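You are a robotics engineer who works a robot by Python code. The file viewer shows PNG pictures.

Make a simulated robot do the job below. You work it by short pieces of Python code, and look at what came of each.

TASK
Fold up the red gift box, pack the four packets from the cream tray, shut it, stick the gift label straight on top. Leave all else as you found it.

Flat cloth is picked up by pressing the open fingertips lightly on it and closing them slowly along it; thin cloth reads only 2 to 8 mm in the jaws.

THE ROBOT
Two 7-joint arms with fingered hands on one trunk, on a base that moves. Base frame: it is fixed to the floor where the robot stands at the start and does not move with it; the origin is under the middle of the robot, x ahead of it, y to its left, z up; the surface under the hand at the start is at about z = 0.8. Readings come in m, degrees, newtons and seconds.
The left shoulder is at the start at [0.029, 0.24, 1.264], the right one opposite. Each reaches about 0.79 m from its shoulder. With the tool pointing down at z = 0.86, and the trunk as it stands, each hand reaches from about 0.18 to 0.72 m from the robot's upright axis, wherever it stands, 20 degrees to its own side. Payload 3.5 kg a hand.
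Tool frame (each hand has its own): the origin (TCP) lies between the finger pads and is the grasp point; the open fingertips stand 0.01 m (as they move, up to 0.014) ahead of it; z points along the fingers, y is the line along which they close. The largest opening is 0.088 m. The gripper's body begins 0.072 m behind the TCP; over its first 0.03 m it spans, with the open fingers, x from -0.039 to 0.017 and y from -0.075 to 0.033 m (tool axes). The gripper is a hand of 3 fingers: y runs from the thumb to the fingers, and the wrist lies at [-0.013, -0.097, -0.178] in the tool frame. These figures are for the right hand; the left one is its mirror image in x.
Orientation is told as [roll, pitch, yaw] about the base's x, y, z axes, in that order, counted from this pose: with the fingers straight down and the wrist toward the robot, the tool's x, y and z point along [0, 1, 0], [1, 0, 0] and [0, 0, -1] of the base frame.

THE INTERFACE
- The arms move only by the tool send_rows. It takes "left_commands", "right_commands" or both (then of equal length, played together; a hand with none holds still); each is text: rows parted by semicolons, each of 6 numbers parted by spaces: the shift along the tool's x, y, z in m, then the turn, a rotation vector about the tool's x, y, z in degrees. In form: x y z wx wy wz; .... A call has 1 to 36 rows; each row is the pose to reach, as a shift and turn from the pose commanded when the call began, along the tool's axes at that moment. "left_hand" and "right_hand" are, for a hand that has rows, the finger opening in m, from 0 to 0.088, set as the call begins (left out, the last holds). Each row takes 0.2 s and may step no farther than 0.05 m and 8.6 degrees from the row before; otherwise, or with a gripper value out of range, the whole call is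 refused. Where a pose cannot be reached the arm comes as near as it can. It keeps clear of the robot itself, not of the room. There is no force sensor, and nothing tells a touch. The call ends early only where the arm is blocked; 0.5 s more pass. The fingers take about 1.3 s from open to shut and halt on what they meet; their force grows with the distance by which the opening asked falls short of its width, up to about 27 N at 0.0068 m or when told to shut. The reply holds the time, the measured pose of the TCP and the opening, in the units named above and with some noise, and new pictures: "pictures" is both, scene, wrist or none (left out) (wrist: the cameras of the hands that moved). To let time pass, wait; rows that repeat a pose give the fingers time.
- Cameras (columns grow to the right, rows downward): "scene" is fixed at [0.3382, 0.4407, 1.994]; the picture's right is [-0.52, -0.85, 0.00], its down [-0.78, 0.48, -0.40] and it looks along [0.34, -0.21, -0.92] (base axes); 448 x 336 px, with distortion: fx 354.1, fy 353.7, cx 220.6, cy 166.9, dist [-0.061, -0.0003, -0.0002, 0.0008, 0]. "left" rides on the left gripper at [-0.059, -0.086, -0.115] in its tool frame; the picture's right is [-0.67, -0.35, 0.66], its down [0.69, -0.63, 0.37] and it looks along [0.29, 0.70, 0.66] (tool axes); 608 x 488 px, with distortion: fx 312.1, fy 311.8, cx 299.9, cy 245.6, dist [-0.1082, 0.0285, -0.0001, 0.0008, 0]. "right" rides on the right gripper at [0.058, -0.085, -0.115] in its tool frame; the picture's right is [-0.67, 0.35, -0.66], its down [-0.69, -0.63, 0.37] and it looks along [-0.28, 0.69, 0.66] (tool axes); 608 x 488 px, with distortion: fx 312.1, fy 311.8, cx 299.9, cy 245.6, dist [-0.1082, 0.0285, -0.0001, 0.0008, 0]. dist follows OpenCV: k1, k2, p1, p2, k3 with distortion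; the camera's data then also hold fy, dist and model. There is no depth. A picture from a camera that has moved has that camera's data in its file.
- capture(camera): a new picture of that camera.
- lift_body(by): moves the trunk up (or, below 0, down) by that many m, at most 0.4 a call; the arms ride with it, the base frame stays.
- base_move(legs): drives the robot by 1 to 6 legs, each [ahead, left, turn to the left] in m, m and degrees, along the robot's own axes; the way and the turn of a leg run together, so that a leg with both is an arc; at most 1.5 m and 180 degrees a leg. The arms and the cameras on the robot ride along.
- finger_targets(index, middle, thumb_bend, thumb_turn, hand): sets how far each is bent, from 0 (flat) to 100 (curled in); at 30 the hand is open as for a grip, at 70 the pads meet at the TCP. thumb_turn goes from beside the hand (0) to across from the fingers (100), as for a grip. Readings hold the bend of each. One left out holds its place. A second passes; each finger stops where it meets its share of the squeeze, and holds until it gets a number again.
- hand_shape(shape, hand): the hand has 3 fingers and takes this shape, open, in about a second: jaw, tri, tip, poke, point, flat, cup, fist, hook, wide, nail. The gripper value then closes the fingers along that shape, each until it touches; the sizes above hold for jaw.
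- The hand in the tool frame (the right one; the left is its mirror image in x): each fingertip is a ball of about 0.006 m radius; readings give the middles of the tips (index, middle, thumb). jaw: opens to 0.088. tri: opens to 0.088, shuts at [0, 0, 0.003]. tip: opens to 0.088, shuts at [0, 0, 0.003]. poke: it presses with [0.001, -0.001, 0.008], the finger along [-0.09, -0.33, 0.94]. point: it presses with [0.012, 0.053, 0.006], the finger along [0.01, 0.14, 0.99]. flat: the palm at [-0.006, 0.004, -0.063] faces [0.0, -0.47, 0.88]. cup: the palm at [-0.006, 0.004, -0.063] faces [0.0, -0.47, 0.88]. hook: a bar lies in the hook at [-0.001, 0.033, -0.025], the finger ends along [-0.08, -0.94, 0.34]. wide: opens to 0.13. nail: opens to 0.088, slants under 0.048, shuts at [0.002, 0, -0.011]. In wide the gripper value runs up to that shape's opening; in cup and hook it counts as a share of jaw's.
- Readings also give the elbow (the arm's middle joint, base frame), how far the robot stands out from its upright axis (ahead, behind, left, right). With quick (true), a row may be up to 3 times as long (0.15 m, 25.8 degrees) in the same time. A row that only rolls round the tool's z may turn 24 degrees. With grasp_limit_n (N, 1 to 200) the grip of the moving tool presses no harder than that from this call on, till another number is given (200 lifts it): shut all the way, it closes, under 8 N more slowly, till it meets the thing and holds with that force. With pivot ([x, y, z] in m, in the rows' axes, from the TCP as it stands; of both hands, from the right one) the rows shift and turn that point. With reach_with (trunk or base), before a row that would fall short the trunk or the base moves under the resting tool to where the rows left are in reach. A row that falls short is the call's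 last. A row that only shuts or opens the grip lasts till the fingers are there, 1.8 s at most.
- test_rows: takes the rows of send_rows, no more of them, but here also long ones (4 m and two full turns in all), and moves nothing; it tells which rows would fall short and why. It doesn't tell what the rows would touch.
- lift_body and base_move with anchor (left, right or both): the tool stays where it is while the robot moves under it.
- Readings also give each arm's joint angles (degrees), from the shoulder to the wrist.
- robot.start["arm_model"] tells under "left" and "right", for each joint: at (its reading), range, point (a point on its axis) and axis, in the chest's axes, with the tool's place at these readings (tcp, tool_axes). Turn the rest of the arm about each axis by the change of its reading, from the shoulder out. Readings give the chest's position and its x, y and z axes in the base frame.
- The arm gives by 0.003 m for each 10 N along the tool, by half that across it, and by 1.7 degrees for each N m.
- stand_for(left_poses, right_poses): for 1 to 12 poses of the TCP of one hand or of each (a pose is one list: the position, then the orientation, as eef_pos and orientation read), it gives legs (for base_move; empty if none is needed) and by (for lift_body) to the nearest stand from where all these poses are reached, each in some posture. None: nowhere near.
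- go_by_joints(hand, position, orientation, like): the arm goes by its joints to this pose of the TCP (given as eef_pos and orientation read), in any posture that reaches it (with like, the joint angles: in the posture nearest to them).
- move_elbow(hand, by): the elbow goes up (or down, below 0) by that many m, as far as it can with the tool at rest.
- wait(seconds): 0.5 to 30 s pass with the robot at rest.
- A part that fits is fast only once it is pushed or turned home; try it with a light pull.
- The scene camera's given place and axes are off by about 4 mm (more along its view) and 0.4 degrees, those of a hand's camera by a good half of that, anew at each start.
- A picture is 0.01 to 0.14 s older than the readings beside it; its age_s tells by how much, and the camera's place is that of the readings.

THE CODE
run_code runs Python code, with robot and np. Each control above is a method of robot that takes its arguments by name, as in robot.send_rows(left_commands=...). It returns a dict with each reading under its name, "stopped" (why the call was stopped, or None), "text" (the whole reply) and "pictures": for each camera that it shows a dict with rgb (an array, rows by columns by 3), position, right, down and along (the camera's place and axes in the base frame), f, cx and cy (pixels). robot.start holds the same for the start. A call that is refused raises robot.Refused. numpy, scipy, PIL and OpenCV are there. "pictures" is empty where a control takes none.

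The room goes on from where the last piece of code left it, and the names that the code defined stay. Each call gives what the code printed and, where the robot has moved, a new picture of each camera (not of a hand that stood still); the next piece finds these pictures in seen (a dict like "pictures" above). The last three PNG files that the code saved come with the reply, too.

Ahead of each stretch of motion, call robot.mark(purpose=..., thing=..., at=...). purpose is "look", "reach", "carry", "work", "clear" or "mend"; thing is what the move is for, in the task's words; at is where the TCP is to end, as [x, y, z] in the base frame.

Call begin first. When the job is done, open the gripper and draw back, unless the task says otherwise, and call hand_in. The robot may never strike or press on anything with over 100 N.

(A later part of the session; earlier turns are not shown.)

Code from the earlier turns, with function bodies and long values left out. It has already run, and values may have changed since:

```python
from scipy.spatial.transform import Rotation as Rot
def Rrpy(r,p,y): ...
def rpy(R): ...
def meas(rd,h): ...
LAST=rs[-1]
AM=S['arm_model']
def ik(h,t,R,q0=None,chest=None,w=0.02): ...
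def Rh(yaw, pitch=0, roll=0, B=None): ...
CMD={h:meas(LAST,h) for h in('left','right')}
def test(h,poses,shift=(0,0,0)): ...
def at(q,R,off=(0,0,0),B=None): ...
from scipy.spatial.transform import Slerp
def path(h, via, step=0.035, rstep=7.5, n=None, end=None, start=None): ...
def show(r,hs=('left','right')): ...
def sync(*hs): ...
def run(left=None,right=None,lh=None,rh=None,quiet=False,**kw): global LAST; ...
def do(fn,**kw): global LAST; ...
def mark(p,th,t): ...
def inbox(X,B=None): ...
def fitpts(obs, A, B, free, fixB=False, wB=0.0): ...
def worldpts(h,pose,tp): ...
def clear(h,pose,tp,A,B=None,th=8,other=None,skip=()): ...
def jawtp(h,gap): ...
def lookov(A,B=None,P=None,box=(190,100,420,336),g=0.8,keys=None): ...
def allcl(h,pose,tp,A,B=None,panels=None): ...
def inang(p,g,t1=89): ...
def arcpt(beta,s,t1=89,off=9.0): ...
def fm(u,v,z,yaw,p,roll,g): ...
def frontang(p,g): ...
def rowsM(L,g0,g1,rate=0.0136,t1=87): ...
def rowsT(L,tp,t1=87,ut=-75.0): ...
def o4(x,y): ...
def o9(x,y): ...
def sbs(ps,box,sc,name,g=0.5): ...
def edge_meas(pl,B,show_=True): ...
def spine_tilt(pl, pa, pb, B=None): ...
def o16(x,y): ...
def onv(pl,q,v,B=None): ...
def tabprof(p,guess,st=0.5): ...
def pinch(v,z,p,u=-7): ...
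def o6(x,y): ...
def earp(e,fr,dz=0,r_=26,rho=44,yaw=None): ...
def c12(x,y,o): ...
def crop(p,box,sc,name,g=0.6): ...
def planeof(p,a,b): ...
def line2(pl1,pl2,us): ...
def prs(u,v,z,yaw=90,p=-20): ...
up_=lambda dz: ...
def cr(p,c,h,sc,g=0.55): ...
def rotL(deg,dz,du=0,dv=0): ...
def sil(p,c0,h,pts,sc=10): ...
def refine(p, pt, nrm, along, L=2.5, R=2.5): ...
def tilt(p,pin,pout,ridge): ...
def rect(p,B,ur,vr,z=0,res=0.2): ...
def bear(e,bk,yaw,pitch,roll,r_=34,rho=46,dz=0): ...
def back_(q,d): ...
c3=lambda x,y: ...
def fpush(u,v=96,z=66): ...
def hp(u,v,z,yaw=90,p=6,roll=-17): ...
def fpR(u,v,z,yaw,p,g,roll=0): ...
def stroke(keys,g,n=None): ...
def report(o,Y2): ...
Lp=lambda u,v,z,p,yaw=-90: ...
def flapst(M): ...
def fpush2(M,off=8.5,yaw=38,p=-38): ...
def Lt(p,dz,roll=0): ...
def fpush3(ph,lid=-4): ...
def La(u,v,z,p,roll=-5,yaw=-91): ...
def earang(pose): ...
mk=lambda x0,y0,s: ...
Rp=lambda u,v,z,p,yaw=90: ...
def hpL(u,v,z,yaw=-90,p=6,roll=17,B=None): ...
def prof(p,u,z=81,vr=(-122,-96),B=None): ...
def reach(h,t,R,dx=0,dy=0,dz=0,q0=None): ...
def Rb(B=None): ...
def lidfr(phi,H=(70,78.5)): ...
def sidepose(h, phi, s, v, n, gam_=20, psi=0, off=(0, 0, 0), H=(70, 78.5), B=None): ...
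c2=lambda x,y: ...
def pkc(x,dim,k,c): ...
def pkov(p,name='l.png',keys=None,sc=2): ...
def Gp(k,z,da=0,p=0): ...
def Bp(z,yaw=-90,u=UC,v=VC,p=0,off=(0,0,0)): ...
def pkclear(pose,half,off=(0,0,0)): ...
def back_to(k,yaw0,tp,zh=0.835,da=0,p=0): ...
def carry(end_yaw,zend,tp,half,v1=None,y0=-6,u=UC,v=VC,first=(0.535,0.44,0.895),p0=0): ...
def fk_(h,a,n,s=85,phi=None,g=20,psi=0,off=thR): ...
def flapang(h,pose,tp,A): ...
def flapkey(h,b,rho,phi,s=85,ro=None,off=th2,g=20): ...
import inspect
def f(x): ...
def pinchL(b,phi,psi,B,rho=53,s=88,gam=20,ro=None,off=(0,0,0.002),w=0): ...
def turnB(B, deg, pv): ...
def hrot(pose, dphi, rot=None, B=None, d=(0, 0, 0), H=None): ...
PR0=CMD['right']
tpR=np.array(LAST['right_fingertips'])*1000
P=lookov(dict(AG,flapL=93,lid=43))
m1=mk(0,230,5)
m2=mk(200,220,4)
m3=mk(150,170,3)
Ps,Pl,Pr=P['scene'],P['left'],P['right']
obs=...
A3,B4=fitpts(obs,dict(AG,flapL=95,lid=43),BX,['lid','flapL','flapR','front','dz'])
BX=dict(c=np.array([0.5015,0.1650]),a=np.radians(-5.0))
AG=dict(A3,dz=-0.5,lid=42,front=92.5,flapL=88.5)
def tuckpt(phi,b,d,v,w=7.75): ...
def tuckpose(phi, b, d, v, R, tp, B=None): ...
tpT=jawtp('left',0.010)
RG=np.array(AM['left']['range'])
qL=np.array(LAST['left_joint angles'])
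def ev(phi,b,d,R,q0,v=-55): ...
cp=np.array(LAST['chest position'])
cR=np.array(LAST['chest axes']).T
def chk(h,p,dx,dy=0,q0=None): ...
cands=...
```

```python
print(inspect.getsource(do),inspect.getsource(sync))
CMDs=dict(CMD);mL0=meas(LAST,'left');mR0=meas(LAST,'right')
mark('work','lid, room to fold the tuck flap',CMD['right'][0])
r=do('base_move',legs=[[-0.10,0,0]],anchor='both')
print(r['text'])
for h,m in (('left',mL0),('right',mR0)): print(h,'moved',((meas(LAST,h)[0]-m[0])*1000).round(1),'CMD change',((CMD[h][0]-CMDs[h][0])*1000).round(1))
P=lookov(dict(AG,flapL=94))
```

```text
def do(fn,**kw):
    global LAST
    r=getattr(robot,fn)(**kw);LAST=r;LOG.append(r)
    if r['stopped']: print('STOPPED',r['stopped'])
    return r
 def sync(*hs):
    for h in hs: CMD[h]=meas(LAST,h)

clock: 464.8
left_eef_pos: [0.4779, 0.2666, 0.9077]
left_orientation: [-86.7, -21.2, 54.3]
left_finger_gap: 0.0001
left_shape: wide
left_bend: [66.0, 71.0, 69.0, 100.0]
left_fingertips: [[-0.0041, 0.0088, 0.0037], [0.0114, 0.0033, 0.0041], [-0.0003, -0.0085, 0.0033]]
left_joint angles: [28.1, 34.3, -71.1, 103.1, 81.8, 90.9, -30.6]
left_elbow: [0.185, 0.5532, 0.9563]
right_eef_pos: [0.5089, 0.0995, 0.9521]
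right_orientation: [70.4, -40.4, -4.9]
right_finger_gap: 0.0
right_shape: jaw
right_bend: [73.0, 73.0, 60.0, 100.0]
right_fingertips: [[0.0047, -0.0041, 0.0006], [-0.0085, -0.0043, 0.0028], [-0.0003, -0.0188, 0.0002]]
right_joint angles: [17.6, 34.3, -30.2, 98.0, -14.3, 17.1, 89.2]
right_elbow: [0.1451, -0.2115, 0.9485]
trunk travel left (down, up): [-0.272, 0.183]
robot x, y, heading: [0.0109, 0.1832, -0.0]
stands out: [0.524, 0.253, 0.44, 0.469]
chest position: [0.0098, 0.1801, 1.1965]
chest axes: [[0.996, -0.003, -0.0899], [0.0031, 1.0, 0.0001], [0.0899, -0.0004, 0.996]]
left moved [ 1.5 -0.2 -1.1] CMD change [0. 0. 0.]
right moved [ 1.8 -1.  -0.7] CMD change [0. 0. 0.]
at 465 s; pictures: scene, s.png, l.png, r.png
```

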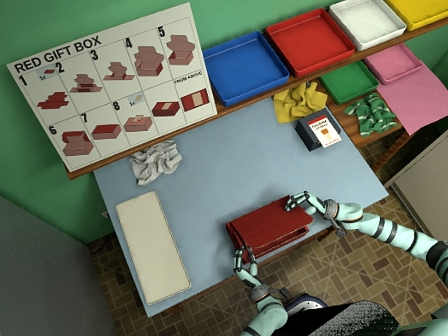

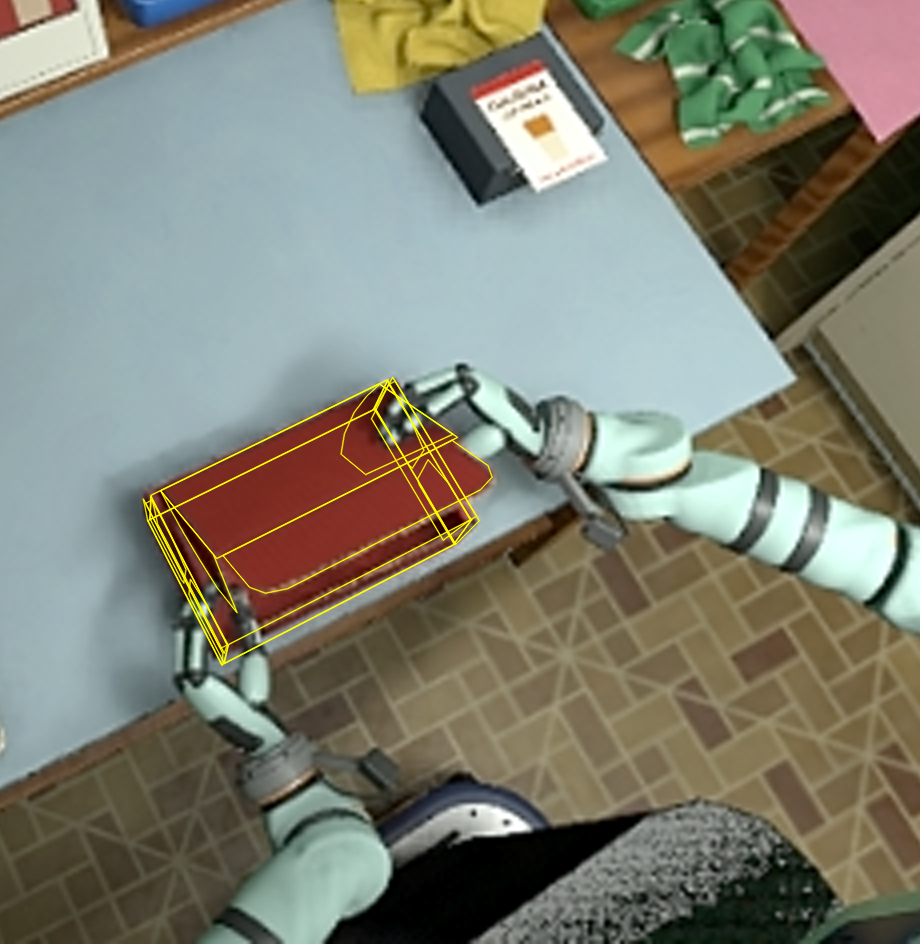

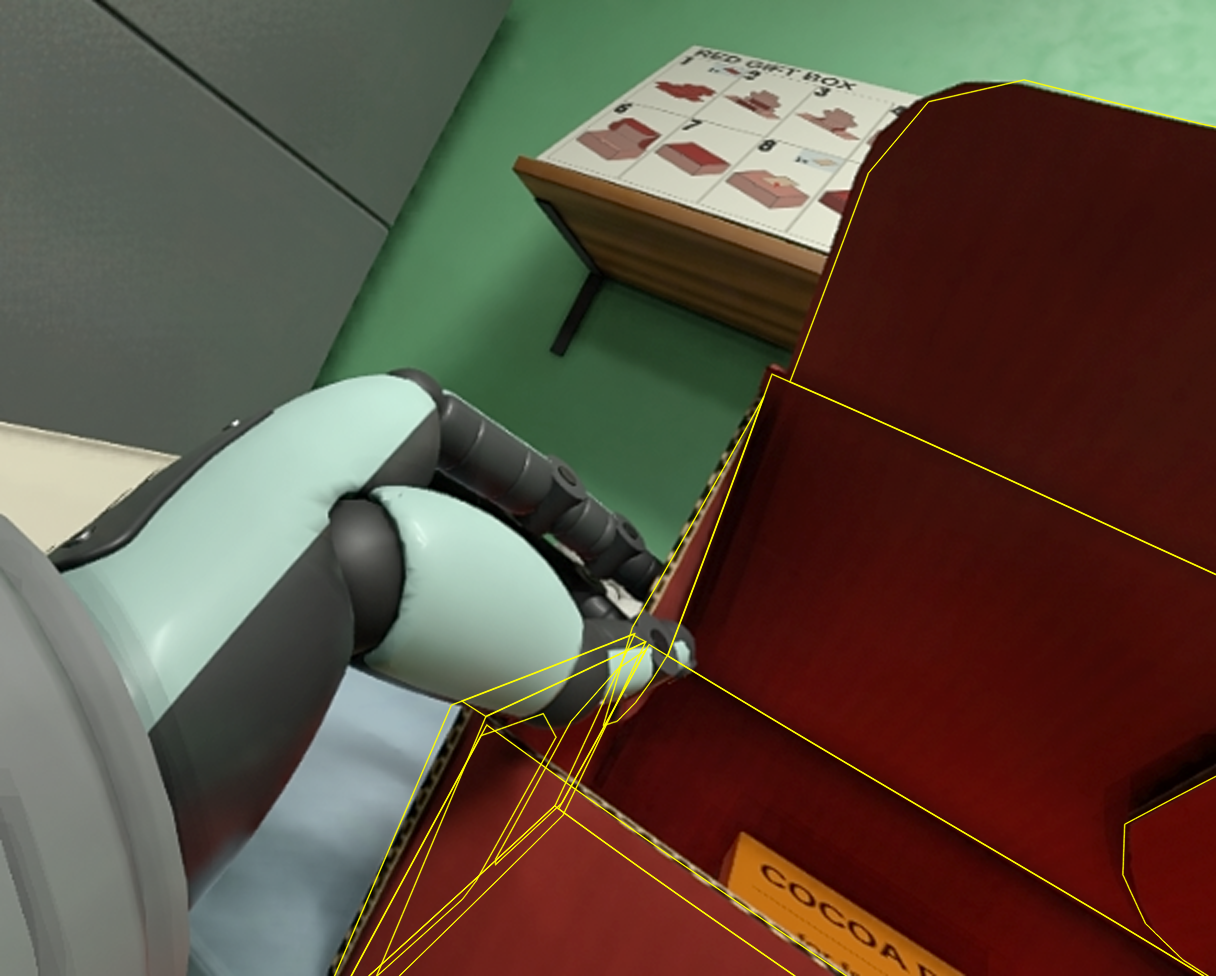

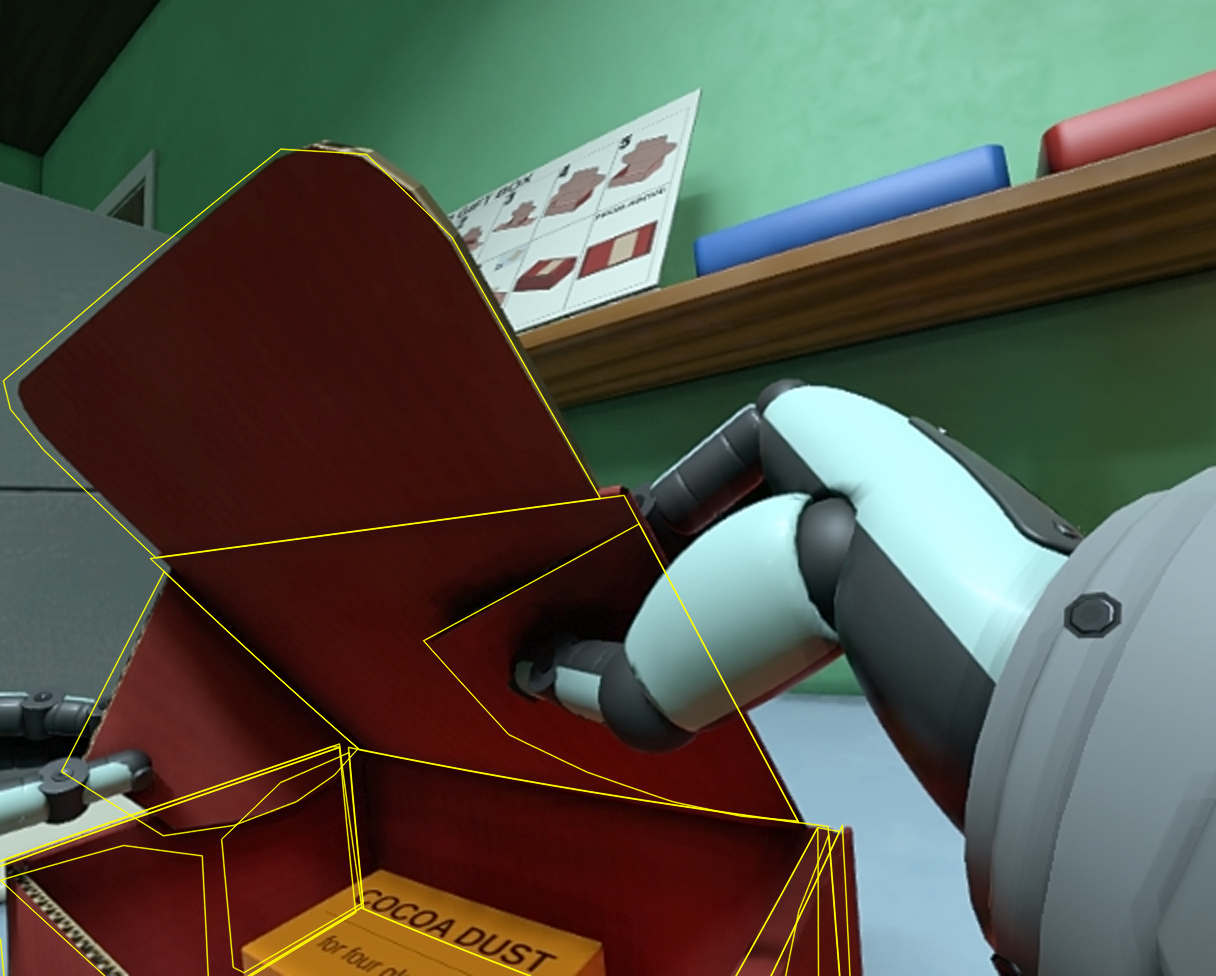

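```python
qL=np.array(LAST['left_joint angles']);bxy=np.array(LAST['robot x, y, heading'][:2])
def ev(phi,b,d,R,q0,v=-55,fast=False):
    p,k=tuckpose(phi,b,d,v,R,tpT);A=dict(AG,lid=phi,tuck=b)
    qq,nt=tuckpt(phi,b,d,v);ang=np.degrees(np.arccos(-(R[:,2]@Rb()@nt)))
    if fast and ang>62: return None
    W=worldpts('left',p,tpT);nw=Rb()@nt;o=at(qq,R)[0]
    dig=min(((W[x][0]-o)@nw*1000+7.75-W[x][1]).min() for x in('index','middle','thumb'))
    tor=min((np.hypot(X[:,0]-bxy[0],X[:,1]-bxy[1])*1000-r1).min() for X,r1 in W.values())
    if fast and (dig<-2.2 or tor<200): return None
    fr=min(c[0] for c in allcl('left',p,tpT,A,panels=['front','lid']).values())
    q,e,el=ik('left',*p,q0)
    return dict(k=int(k),dig=round(dig,1),fr=fr,e=round(e,1),marg=round(np.minimum(q-RG[:,0],RG[:,1]-q).min()),tor=round(tor),ang=round(ang),q=q.round(),elb=el[3].round(2))
res={0:[],1:[]}
for yaw in range(-100,61,20):
    for pitch in (15,0,-15,-30,-45):
        for roll in range(-60,61,15):
            R=Rh(yaw,pitch,roll)
            for j,(phi,b,d) in enumerate(((49,0,58),(63,111,45))):
                a=ev(phi,b,d,R,qL,fast=True)
                if a and a['e']<1 and a['marg']>=12: res[j].append(((yaw,pitch,roll),a,round(np.degrees(Rot.from_matrix(R@CMD['left'][1].T).magnitude()))))
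for j in (0,1):
    print('----',j)
    for x in sorted(res[j],key=lambda x:np.abs(x[1]['q']-qL).sum())[:22]: print(x[0],'turn',x[2],{k:(v if k not in('e',) else float(v)) for k,v in x[1].items()})
```

```text
t64(-0.1), 'fr': 35.3, 'e': 0.0, 'marg': 34, 'tor': 337, 'ang': 61, 'q': array([ 78.,  49., -91., 110., 125.,  14.,   7.]), 'elb': array([0.33, 0.56, 1.17])}
(-60, -45, -30) turn 97 {'k': 2, 'dig': np.float64(1.0), 'fr': 46.6, 'e': 0.0, 'marg': 29, 'tor': 351, 'ang': 57, 'q': array([  98.,   41., -118.,   98.,   57.,   49.,   27.]), 'elb': array([0.36, 0.5 , 1.25])}
(-40, -30, -30) turn 86 {'k': 2, 'dig': np.float64(0.9), 'fr': 44.4, 'e': 0.0, 'marg': 30, 'tor': 309, 'ang': 56, 'q': array([  96.,   48., -107.,  114.,  127.,   23.,  -19.]), 'elb': array([0.35, 0.53, 1.25])}
(-40, -30, -60) turn 89 {'k': 2, 'dig': np.float64(1.0), 'fr': 24.9, 'e': 0.0, 'marg': 17, 'tor': 372, 'ang': 56, 'q': array([ 51.,  35., -53.,  93., 147., -37., -22.]), 'elb': array([0.29, 0.54, 1.04])}
(-100, -15, 15) turn 138 {'k': 0, 'dig': np.float64(1.2), 'fr': 41.9, 'e': 0.0, 'marg': 39, 'tor': 356, 'ang': 56, 'q': array([ 87.,  46., -83., 105., 121., -32., -40.]), 'elb': array([0.35, 0.53, 1.21])}
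(-80, -30, -15) turn 117 {'k': 2, 'dig': np.float64(1.2), 'fr': 50.2, 'e': 0.0, 'marg': 24, 'tor': 367, 'ang': 42, 'q': array([ 70.,  40., -66.,  95., 140., -42., -35.]), 'elb': array([0.34, 0.53, 1.13])}
(-40, -15, -45) turn 92 {'k': 2, 'dig': np.float64(1.3), 'fr': 37.2, 'e': 0.0, 'marg': 36, 'tor': 354, 'ang': 44, 'q': array([ 78.,  47., -82., 103., 128., -15.,   5.]), 'elb': array([0.34, 0.55, 1.17])}
(-80, -45, -15) turn 109 {'k': 2, 'dig': np.float64(1.2), 'fr': 50.3, 'e': 0.0, 'marg': 23, 'tor': 369, 'ang': 53, 'q': array([ 104.,   37., -124.,   93.,   47.,   56.,   25.]), 'elb': array([0.36, 0.47, 1.27])}
(-80, -15, 0) turn 125 {'k': 2, 'dig': np.float64(1.2), 'fr': 46.6, 'e': 0.0, 'marg': 39, 'tor': 330, 'ang': 46, 'q': array([ 99.,  43., -95., 105., 115., -20., -12.]), 'elb': array([0.36, 0.5 , 1.26])}
(-100, -45, 0) turn 120 {'k': 2, 'dig': np.float64(1.2), 'fr': 50.0, 'e': 0.0, 'marg': 22, 'tor': 388, 'ang': 52, 'q': array([ 106.,   35., -125.,   89.,   36.,   64.,   20.]), 'elb': array([0.36, 0.46, 1.27])}
(-40, -15, -60) turn 93 {'k': 2, 'dig': np.float64(1.2), 'fr': 36.6, 'e': 0.0, 'marg': 19, 'tor': 383, 'ang': 48, 'q': array([ 62.,  40., -64.,  93., 145., -34.,  -5.]), 'elb': array([0.32, 0.54, 1.09])}
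(-100, 0, 15) turn 150 {'k': 0, 'dig': np.float64(1.3), 'fr': 45.2, 'e': 0.0, 'marg': 40, 'tor': 345, 'ang': 56, 'q': array([105.,  42., -97., 104., 118., -34., -27.]), 'elb': array([0.35, 0.49, 1.29])}
(-60, -45, -45) turn 101 {'k': 2, 'dig': np.float64(1.2), 'fr': 23.5, 'e': 0.0, 'marg': 23, 'tor': 387, 'ang': 52, 'q': array([  99.,   33., -124.,   84.,   41.,   71.,   41.]), 'elb': array([0.37, 0.46, 1.24])}
(-20, -15, -45) turn 75 {'k': 2, 'dig': np.float64(1.1), 'fr': 36.3, 'e': 0.0, 'marg': 15, 'tor': 316, 'ang': 56, 'q': array([  99.,   47., -109.,  116.,  149.,   29.,  -17.]), 'elb': array([0.35, 0.52, 1.26])}
(-60, -15, -30) turn 109 {'k': 2, 'dig': np.float64(1.2), 'fr': 40.4, 'e': 0.0, 'marg': 29, 'tor': 362, 'ang': 33, 'q': array([ 82.,  43., -80.,  96., 135., -34.,  -7.]), 'elb': array([0.35, 0.52, 1.18])}
(-60, -30, -45) turn 105 {'k': 2, 'dig': np.float64(1.2), 'fr': 45.2, 'e': 0.0, 'marg': 12, 'tor': 390, 'ang': 42, 'q': array([ 61.,  35., -58.,  86., 152., -51., -26.]), 'elb': array([0.32, 0.52, 1.08])}
(-80, -15, -15) turn 125 {'k': 2, 'dig': np.float64(1.2), 'fr': 45.0, 'e': 0.0, 'marg': 26, 'tor': 365, 'ang': 33, 'q': array([ 85.,  40., -79.,  93., 138., -44., -21.]), 'elb': array([0.36, 0.5 , 1.19])}
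---- 1
(0, -45, -45) turn 53 {'k': 1, 'dig': np.float64(-1.4), 'fr': 6.5, 'e': 0.0, 'marg': 38, 'tor': 214, 'ang': 57, 'q': array([ 48.,  33., -89., 106., 102.,  63., -55.]), 'elb': array([0.27, 0.53, 1.01])}
(-100, -45, 60) turn 111 {'k': 1, 'dig': np.float64(1.2), 'fr': -7.1, 'e': 0.0, 'marg': 46, 'tor': 287, 'ang': 35, 'q': array([ 47.,  36., -86.,  98.,  70.,  42., -82.]), 'elb': array([0.26, 0.54, 1.01])}
(-100, -30, 45) turn 125 {'k': 1, 'dig': np.float64(1.2), 'fr': -7.3, 'e': 0.0, 'marg': 39, 'tor': 308, 'ang': 46, 'q': array([ 39.,  37., -64., 105.,  54.,  -7., -42.]), 'elb': array([0.24, 0.56, 1.  ])}
(-100, -45, 45) turn 111 {'k': 1, 'dig': np.float64(1.2), 'fr': -7.8, 'e': 0.0, 'marg': 46, 'tor': 305, 'ang': 49, 'q': array([ 58.,  40., -93.,  98.,  66.,  36., -57.]), 'elb': array([0.3 , 0.55, 1.06])}
(-80, -45, 30) turn 104 {'k': 1, 'dig': np.float64(1.2), 'fr': -4.8, 'e': 0.0, 'marg': 39, 'tor': 275, 'ang': 49, 'q': array([ 25.,  29., -52., 105.,  53.,  -7., -37.]), 'elb': array([0.18, 0.53, 0.94])}
(-20, -45, -15) turn 70 {'k': 1, 'dig': np.float64(1.2), 'fr': 5.2, 'e': 0.0, 'marg': 33, 'tor': 201, 'ang': 52, 'q': array([ 57.,  32., -94., 111., 117.,  72., -85.]), 'elb': array([0.3 , 0.51, 1.04])}
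(-100, -30, 30) turn 125 {'k': 1, 'dig': np.float64(1.2), 'fr': -6.2, 'e': 0.0, 'marg': 43, 'tor': 331, 'ang': 60, 'q': array([  77.,   42., -103.,  101.,   73.,   19.,  -37.]), 'elb': array([0.34, 0.53, 1.14])}
(-80, -45, 45) turn 105 {'k': 1, 'dig': np.float64(1.2), 'fr': -6.3, 'e': 0.0, 'marg': 38, 'tor': 244, 'ang': 34, 'q': array([  56.,   35.,  -96.,  106.,   99.,   57., -102.]), 'elb': array([0.3 , 0.53, 1.04])}
(-40, -45, 0) turn 83 {'k': 1, 'dig': np.float64(1.2), 'fr': 3.6, 'e': 0.0, 'marg': 33, 'tor': 231, 'ang': 52, 'q': array([  64.,   35., -100.,  111.,  119.,   65.,  -85.]), 'elb': array([0.32, 0.52, 1.07])}
(-100, -30, 60) turn 125 {'k': 1, 'dig': np.float64(1.3), 'fr': -6.6, 'e': 0.0, 'marg': 40, 'tor': 287, 'ang': 32, 'q': array([ 24.,  28., -53., 104.,  43.,  -5., -58.]), 'elb': array([0.17, 0.53, 0.94])}
(-60, -45, 30) turn 97 {'k': 1, 'dig': np.float64(1.2), 'fr': -1.3, 'e': 0.0, 'marg': 34, 'tor': 208, 'ang': 37, 'q': array([  60.,   32.,  -98.,  110.,  112.,   71., -109.]), 'elb': array([0.31, 0.51, 1.05])}
(-100, -15, 45) turn 138 {'k': 1, 'dig': np.float64(1.2), 'fr': -2.9, 'e': 0.0, 'marg': 34, 'tor': 309, 'ang': 43, 'q': array([ 43.,  36., -64., 110.,  41., -29., -23.]), 'elb': array([0.26, 0.55, 1.01])}
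(-60, -45, 15) turn 94 {'k': 1, 'dig': np.float64(1.2), 'fr': 0.1, 'e': 0.0, 'marg': 35, 'tor': 254, 'ang': 51, 'q': array([  67.,   37., -103.,  109.,  113.,   56.,  -84.]), 'elb': array([0.33, 0.52, 1.09])}
(-100, -15, 30) turn 138 {'k': 1, 'dig': np.float64(1.2), 'fr': -2.2, 'e': 0.0, 'marg': 38, 'tor': 327, 'ang': 57, 'q': array([ 66.,  42., -83., 106.,  61., -19., -18.]), 'elb': array([0.32, 0.54, 1.1 ])}
(-100, -15, 60) turn 139 {'k': 1, 'dig': np.float64(1.2), 'fr': -5.3, 'e': 0.0, 'marg': 34, 'tor': 277, 'ang': 29, 'q': array([ 26.,  28., -53., 110.,  29., -25., -42.]), 'elb': array([0.18, 0.53, 0.94])}
(-80, -30, 30) turn 116 {'k': 1, 'dig': np.float64(1.2), 'fr': -3.8, 'e': 0.0, 'marg': 33, 'tor': 275, 'ang': 50, 'q': array([ 29.,  28., -51., 111.,  37., -32., -11.]), 'elb': array([0.2 , 0.53, 0.95])}
(-100, 0, 60) turn 154 {'k': 1, 'dig': np.float64(1.2), 'fr': -5.6, 'e': 0.0, 'marg': 30, 'tor': 261, 'ang': 26, 'q': array([ 33.,  29., -58., 114.,  24., -43., -31.]), 'elb': array([0.22, 0.53, 0.96])}
(-100, 0, 45) turn 152 {'k': 1, 'dig': np.float64(1.2), 'fr': -2.8, 'e': 0.0, 'marg': 31, 'tor': 291, 'ang': 40, 'q': array([ 53.,  36., -71., 113.,  39., -47., -11.]), 'elb': array([0.29, 0.53, 1.04])}
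(-100, 0, 30) turn 151 {'k': 1, 'dig': np.float64(1.3), 'fr': 0.8, 'e': 0.0, 'marg': 36, 'tor': 319, 'ang': 55, 'q': array([ 76.,  38., -88., 108.,  58., -36.,  -2.]), 'elb': array([0.35, 0.51, 1.14])}
(-100, 15, 60) turn 168 {'k': 1, 'dig': np.float64(1.3), 'fr': -5.1, 'e': 0.0, 'marg': 28, 'tor': 241, 'ang': 23, 'q': array([ 43.,  29., -66., 116.,  27., -62., -23.]), 'elb': array([0.26, 0.51, 0.99])}
(-80, -30, 45) turn 118 {'k': 1, 'dig': np.float64(1.2), 'fr': -5.3, 'e': 0.0, 'marg': 33, 'tor': 240, 'ang': 35, 'q': array([ 12.,  14., -42., 111.,  24., -31., -31.]), 'elb': array([0.11, 0.47, 0.9 ])}
(-60, -30, 30) turn 108 {'k': 1, 'dig': np.float64(1.2), 'fr': 0.5, 'e': 0.0, 'marg': 29, 'tor': 209, 'ang': 44, 'q': array([  79.,   29., -109.,  115.,  135.,   78., -115.]), 'elb': array([0.36, 0.47, 1.13])}
at 465 s; pictures: none, as the robot has not moved
```

```python
Rs0=Rh(-40,-28,-32);Rc=CMD['left'][1]
sl=Slerp([0,1],Rot.from_matrix([Rc,Rs0]));Rf=lambda f:sl(f).as_matrix()
q0_,nt=tuckpt(49,0,57,-55,w=7.75+28);hov=at(q0_,Rs0,(0,0,0.002))
c0=inbox(CMD['left'][0]);print(c0,q0_)
via=[at(c0+[-6,3.5,1],Rc),at(c0+[-32,6,9],Rc),at((-80,132,150),Rf(0.22)),at((-78,130,205),Rf(0.5)),at((-66,55,236),Rf(0.8)),hov]
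pa=path('left',via[:2],step=0.014)+path('left',via[2:],step=0.04,end=0.02,start=via[1])
PR1=CMD['right']
dph=np.clip((np.arange(len(pa))-1)/5,0,1)*7
prr=[hrot(PR1,d) for d in dph]
tp16=jawtp('left',0.016);q=qL
for p,d in zip(pa,dph):
    q,e,el=ik('left',*p,q)
    print(inbox(p[0]),np.round(rpy(p[1])),q.round(),clear('left',p,tp16,dict(AG,lid=42+d),th=10,other=worldpts('right',hrot(PR1,d),tpR)))
print(test('left',pa),test('right',prr))
```

```text
[-33.4  97.5 106.6] [-47.6672 -55.     226.3518]
[-43.6 102.  108.6] [-86. -21.  53.] [ 27.  36. -72. 105.  82.  90. -31.] [(-3, 'index', 'flapL', (244, 153, -6)), (2, 'middle', 'flapL', (233, 160, -11)), (8, 'thumb', 'flapL', (243, 173, 15))]
[-54.6 103.6 111.7] [-86. -21.  53.] [ 26.  37. -72. 108.  81.  91. -32.] [(0, 'index', 'flapL', (254, 159, -8)), (4, 'middle', 'flapL', (243, 166, -13))]
[-65.4 103.5 115.6] [-86. -21.  53.] [ 24.  38. -72. 110.  80.  92. -34.] [(6, 'middle', 'flapL', (255, 169, -12))]
[-73.3 118.8 127.7] [-83. -25.  46.] [ 26.  46. -74. 116.  83.  86. -32.] []
[-78.8 129.6 140.9] [-80. -28.  39.] [ 29.  54. -76. 120.  86.  81. -29.] []
[-80.  132.  155.4] [-76. -31.  31.] [ 33.  60. -78. 124.  89.  74. -27.] []
[-79.6 131.7 172.8] [-71. -33.  23.] [ 38.  66. -79. 127.  93.  67. -24.] []
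[-78.9 131.  190.5] [-67. -34.  15.] [ 43.  71. -80. 129.  97.  58. -21.] []
[-78.  130.  204.8] [-61. -35.   6.] [ 47.  75. -80. 130.  99.  49. -16.] []
[-76.3 121.4 216.2] [-56. -36.  -3.] [ 53.  77. -81. 130. 102.  40. -13.] []
[-73.1 101.2 226.7] [-51. -36. -12.] [ 59.  77. -82. 129. 108.  32. -13.] [(8, 'thumb', 'tuck', (353, 101, -3))]
[-69.   73.8 234.2] [-45. -35. -21.] [ 67.  74. -85. 128. 115.  25. -16.] [(5, 'thumb', 'tuck', (354, 76, -12))]
[-64.   42.8 236. ] [-41. -33. -29.] [ 76.  69. -90. 125. 122.  20. -18.] [(8, 'thumb', 'tuck', (352, 46, -17))]
[-57.7   5.5 234.9] [-36. -31. -37.] [ 84.  62. -95. 120. 127.  16. -19.] []
[-51.7 -29.9 231.7] [-34. -29. -42.] [ 90.  55. -98. 115. 130.  14. -19.] []
[-47.6 -53.7 227.8] [-32. -28. -45.] [ 93.  50. -99. 111. 132.  12. -18.] []
['every row is in reach'] ['every row is in reach']
at 465 s; pictures: scene
```

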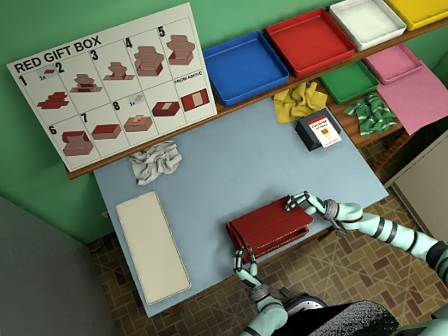

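```python
via=[at(c0+[-1.5,3,0],Rc),at(c0+[-8,6,1.5],Rc),at(c0+[-32,8,9],Rc),at((-80,134,152),Rf(0.22)),at((-77,134,212),Rf(0.5)),at((-62,58,246),Rf(0.8)),hov]
pa=via[:2]+path('left',via[2:3],step=0.014,start=via[1])+path('left',via[3:],step=0.04,end=0.02,start=via[2])
dph=np.clip((np.arange(len(pa))-3)/5,0,1)*7
prr=[hrot(PR1,d) for d in dph]
cl=[clear('left',p,tp16,dict(AG,lid=42+d),th=10,other=worldpts('right',hrot(PR1,d),tpR),skip=('flapL',) if i<4 else ()) for i,(p,d) in enumerate(zip(pa,dph))];print(cl)
tt=test('left',pa);print(tt)
if tt==['every row is in reach'] and not any(cl):
    mark('reach','tuck flap of the lid',hov[0])
    r=run(left=pa,right=prr,lh=0.016)
    r=do('hand_shape',shape='poke',hand='left');show(r,['left'])
    P=lookov(dict(AG,lid=49))
```

```text
[[], [], [], [], [], [], [], [], [], [], [], [], [], [], [], [], []]
['every row is in reach']
{"left joints allow a turn about the tool's z of": [260.0, -150.0], "right joints allow a turn about the tool's z of": [120.0, -260.0]}
left pos [0.4513 0.1131 1.0298] box [-45.5 -56.1 227.8] rpy [-32.2, -28.1, -45.1] err mm [ 1.9 -2.6 -0. ] deg [-0.2  0.1 -0.2] gap 0.0147 bend [62.0, 63.0, 64.0, 100.0]
   tips [[-5.9, 14.3, 4.3], [8.9, 13.7, 2.9], [-0.6, -15.0, 3.1]] q [92.4, 50.3, -98.6, 111.9, 133.8, 12.4, -20.1]
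right pos [0.5012 0.1022 0.9439] box [  5.2 -62.6 141.9] rpy [70.4, -47.8, -4.9] err mm [-0.5  2.5  0.7] deg [ 0.1 -0.3 -0. ] gap 0.0 bend [73.0, 73.0, 60.0, 100.0]
   tips [[4.7, -4.1, 0.6], [-8.5, -4.3, 2.8], [-0.3, -18.8, 0.2]] q [15.1, 30.0, -27.7, 95.0, -18.9, 26.0, 79.8]
left pos [0.4513 0.1135 1.0299] box [-45.5 -55.7 227.9] rpy [-32.1, -28.2, -44.9] err mm [ 1.9 -2.2  0.1] deg [-0.2 -0.1  0.1] gap 0.0 bend [69.0, 90.0, 100.0, 93.0]
   tips [[-0.8, 4.9, 3.7], [8.5, -3.0, -34.5], [-10.2, 2.7, -31.6]] q [92.5, 50.3, -98.7, 112.0, 133.8, 12.6, -20.2]
at 470 s; pictures: scene, right, left, s.png, l.png, r.png
```

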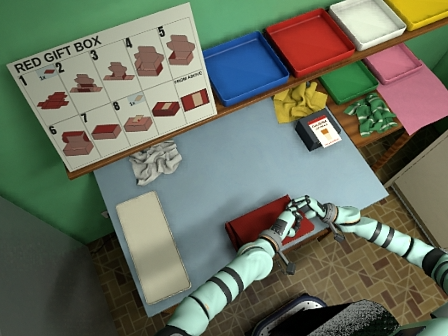

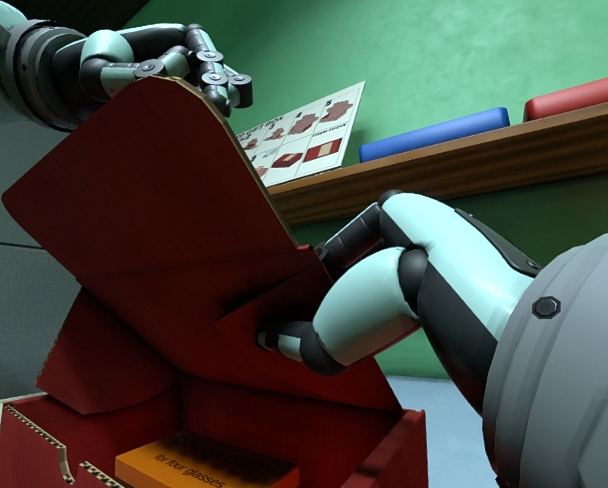

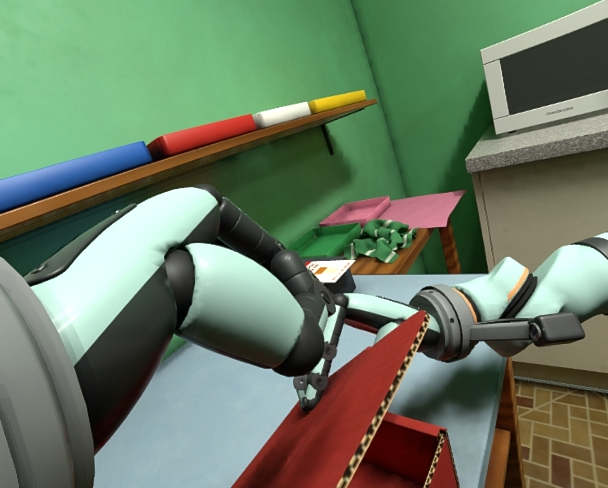

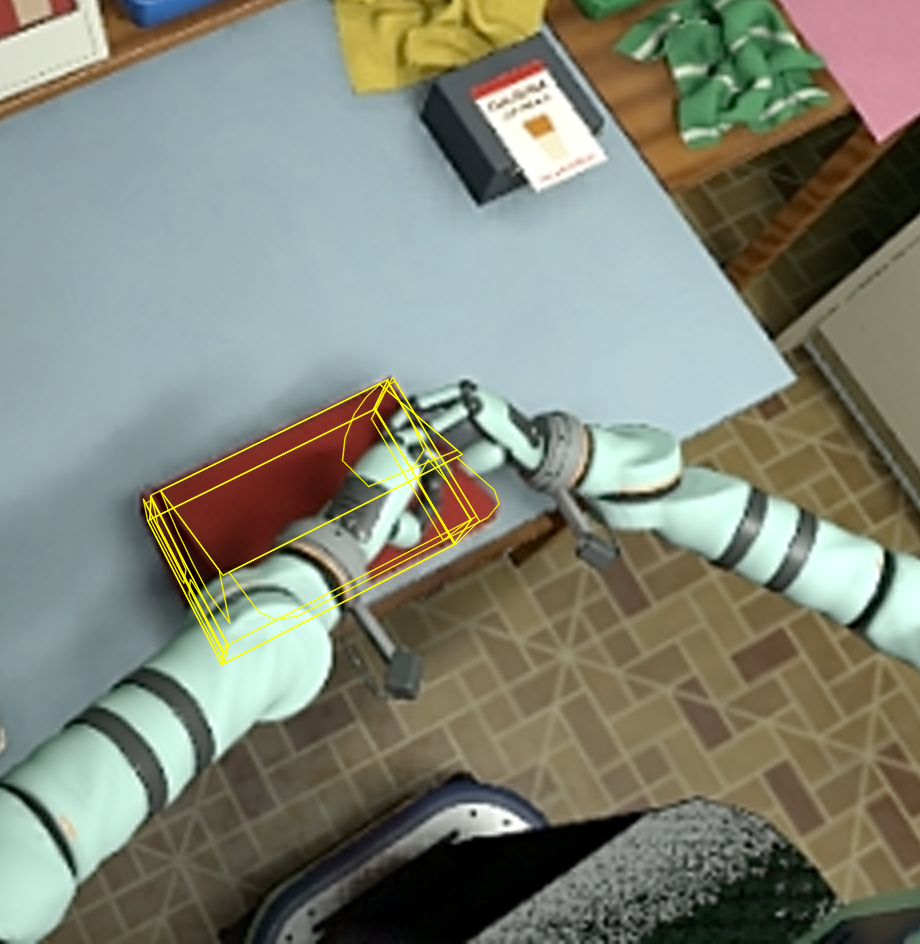

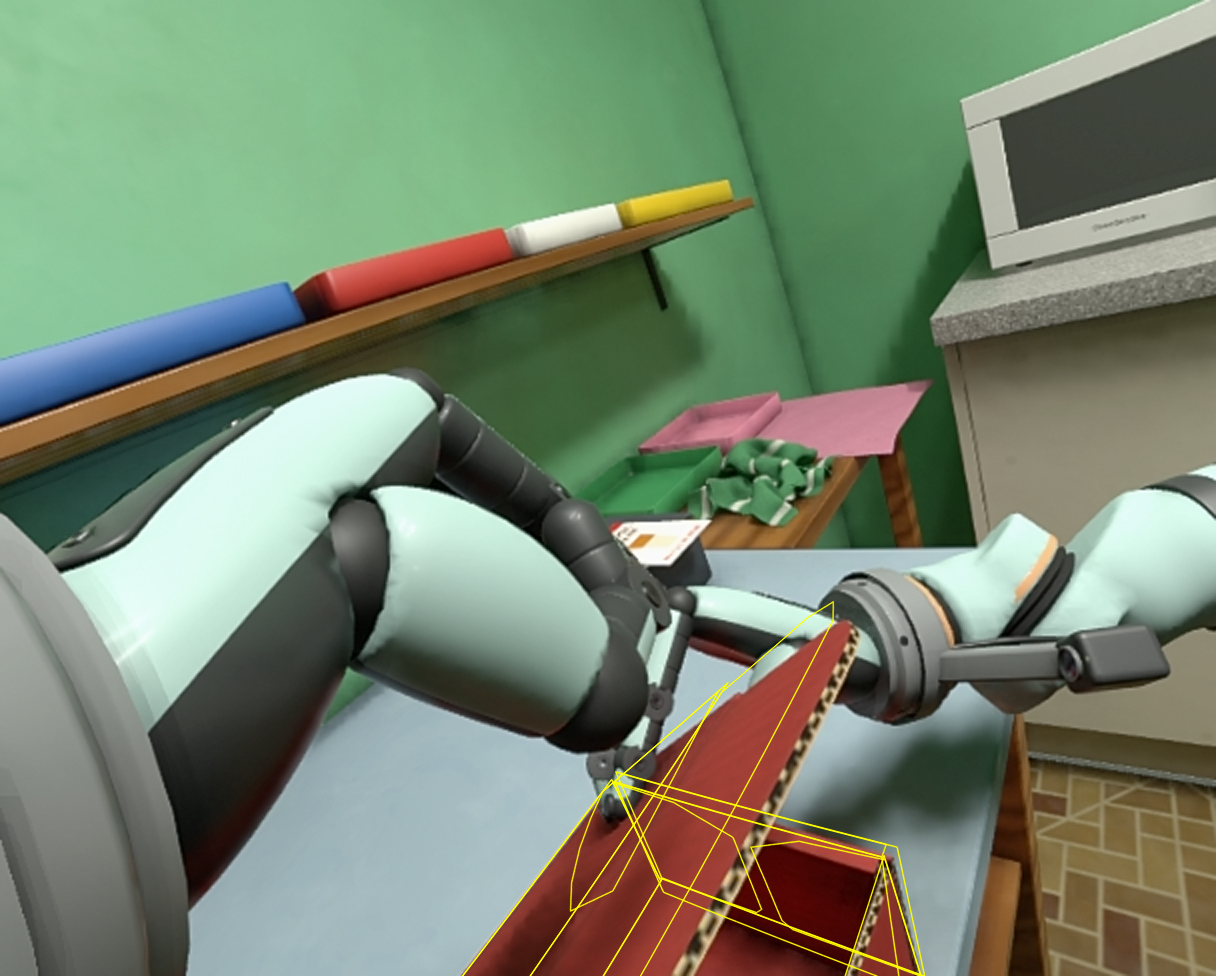

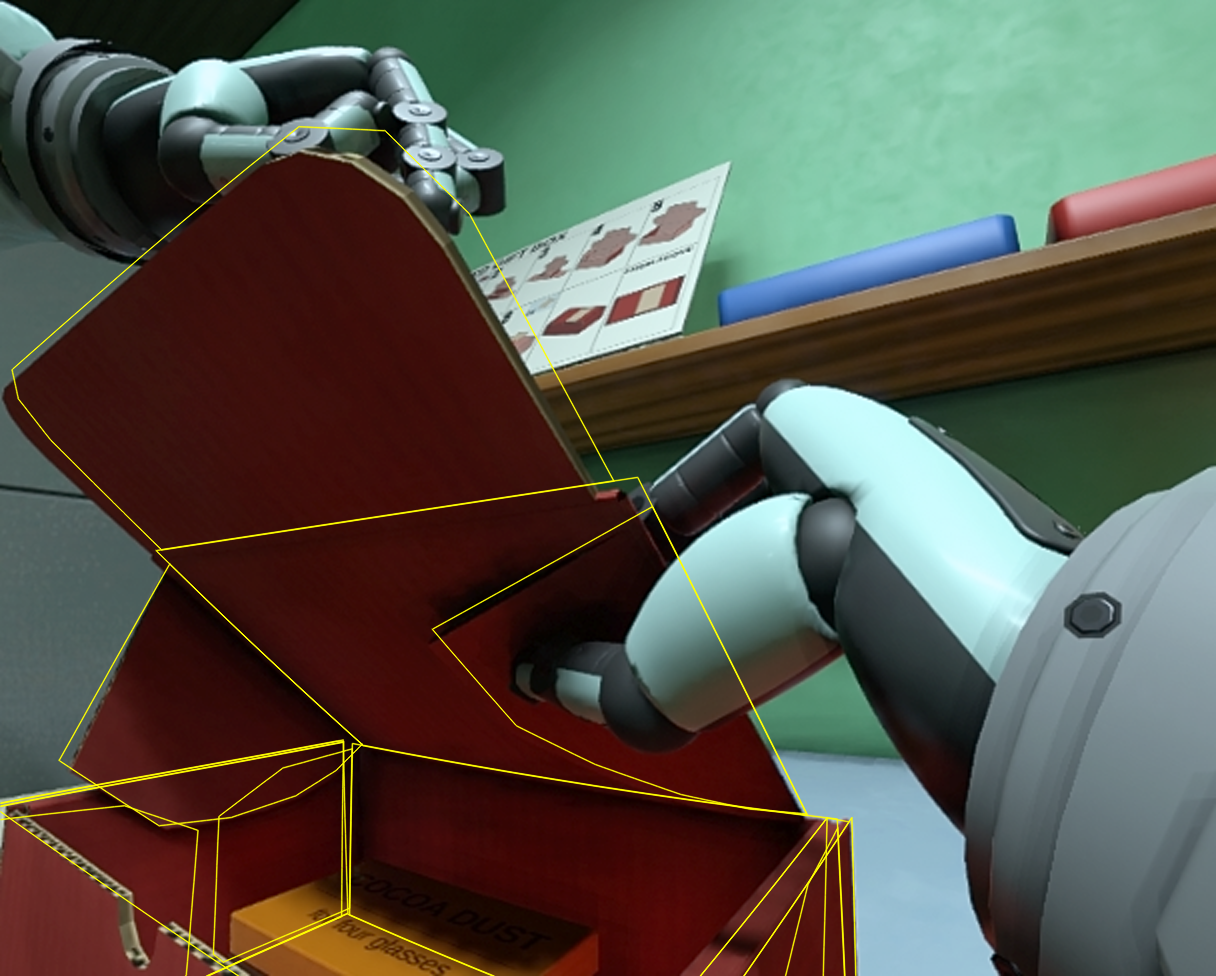

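```python
crop(P['right'],(0,230,440,488),3,'c1.png',0.5)
crop(P['right'],(0,0,330,250),4,'c2.png',0.6)
crop(P['left'],(220,250,500,488),4,'c3.png',0.6)
```

```text
at 470 s; pictures: c1.png, c2.png, c3.png
```

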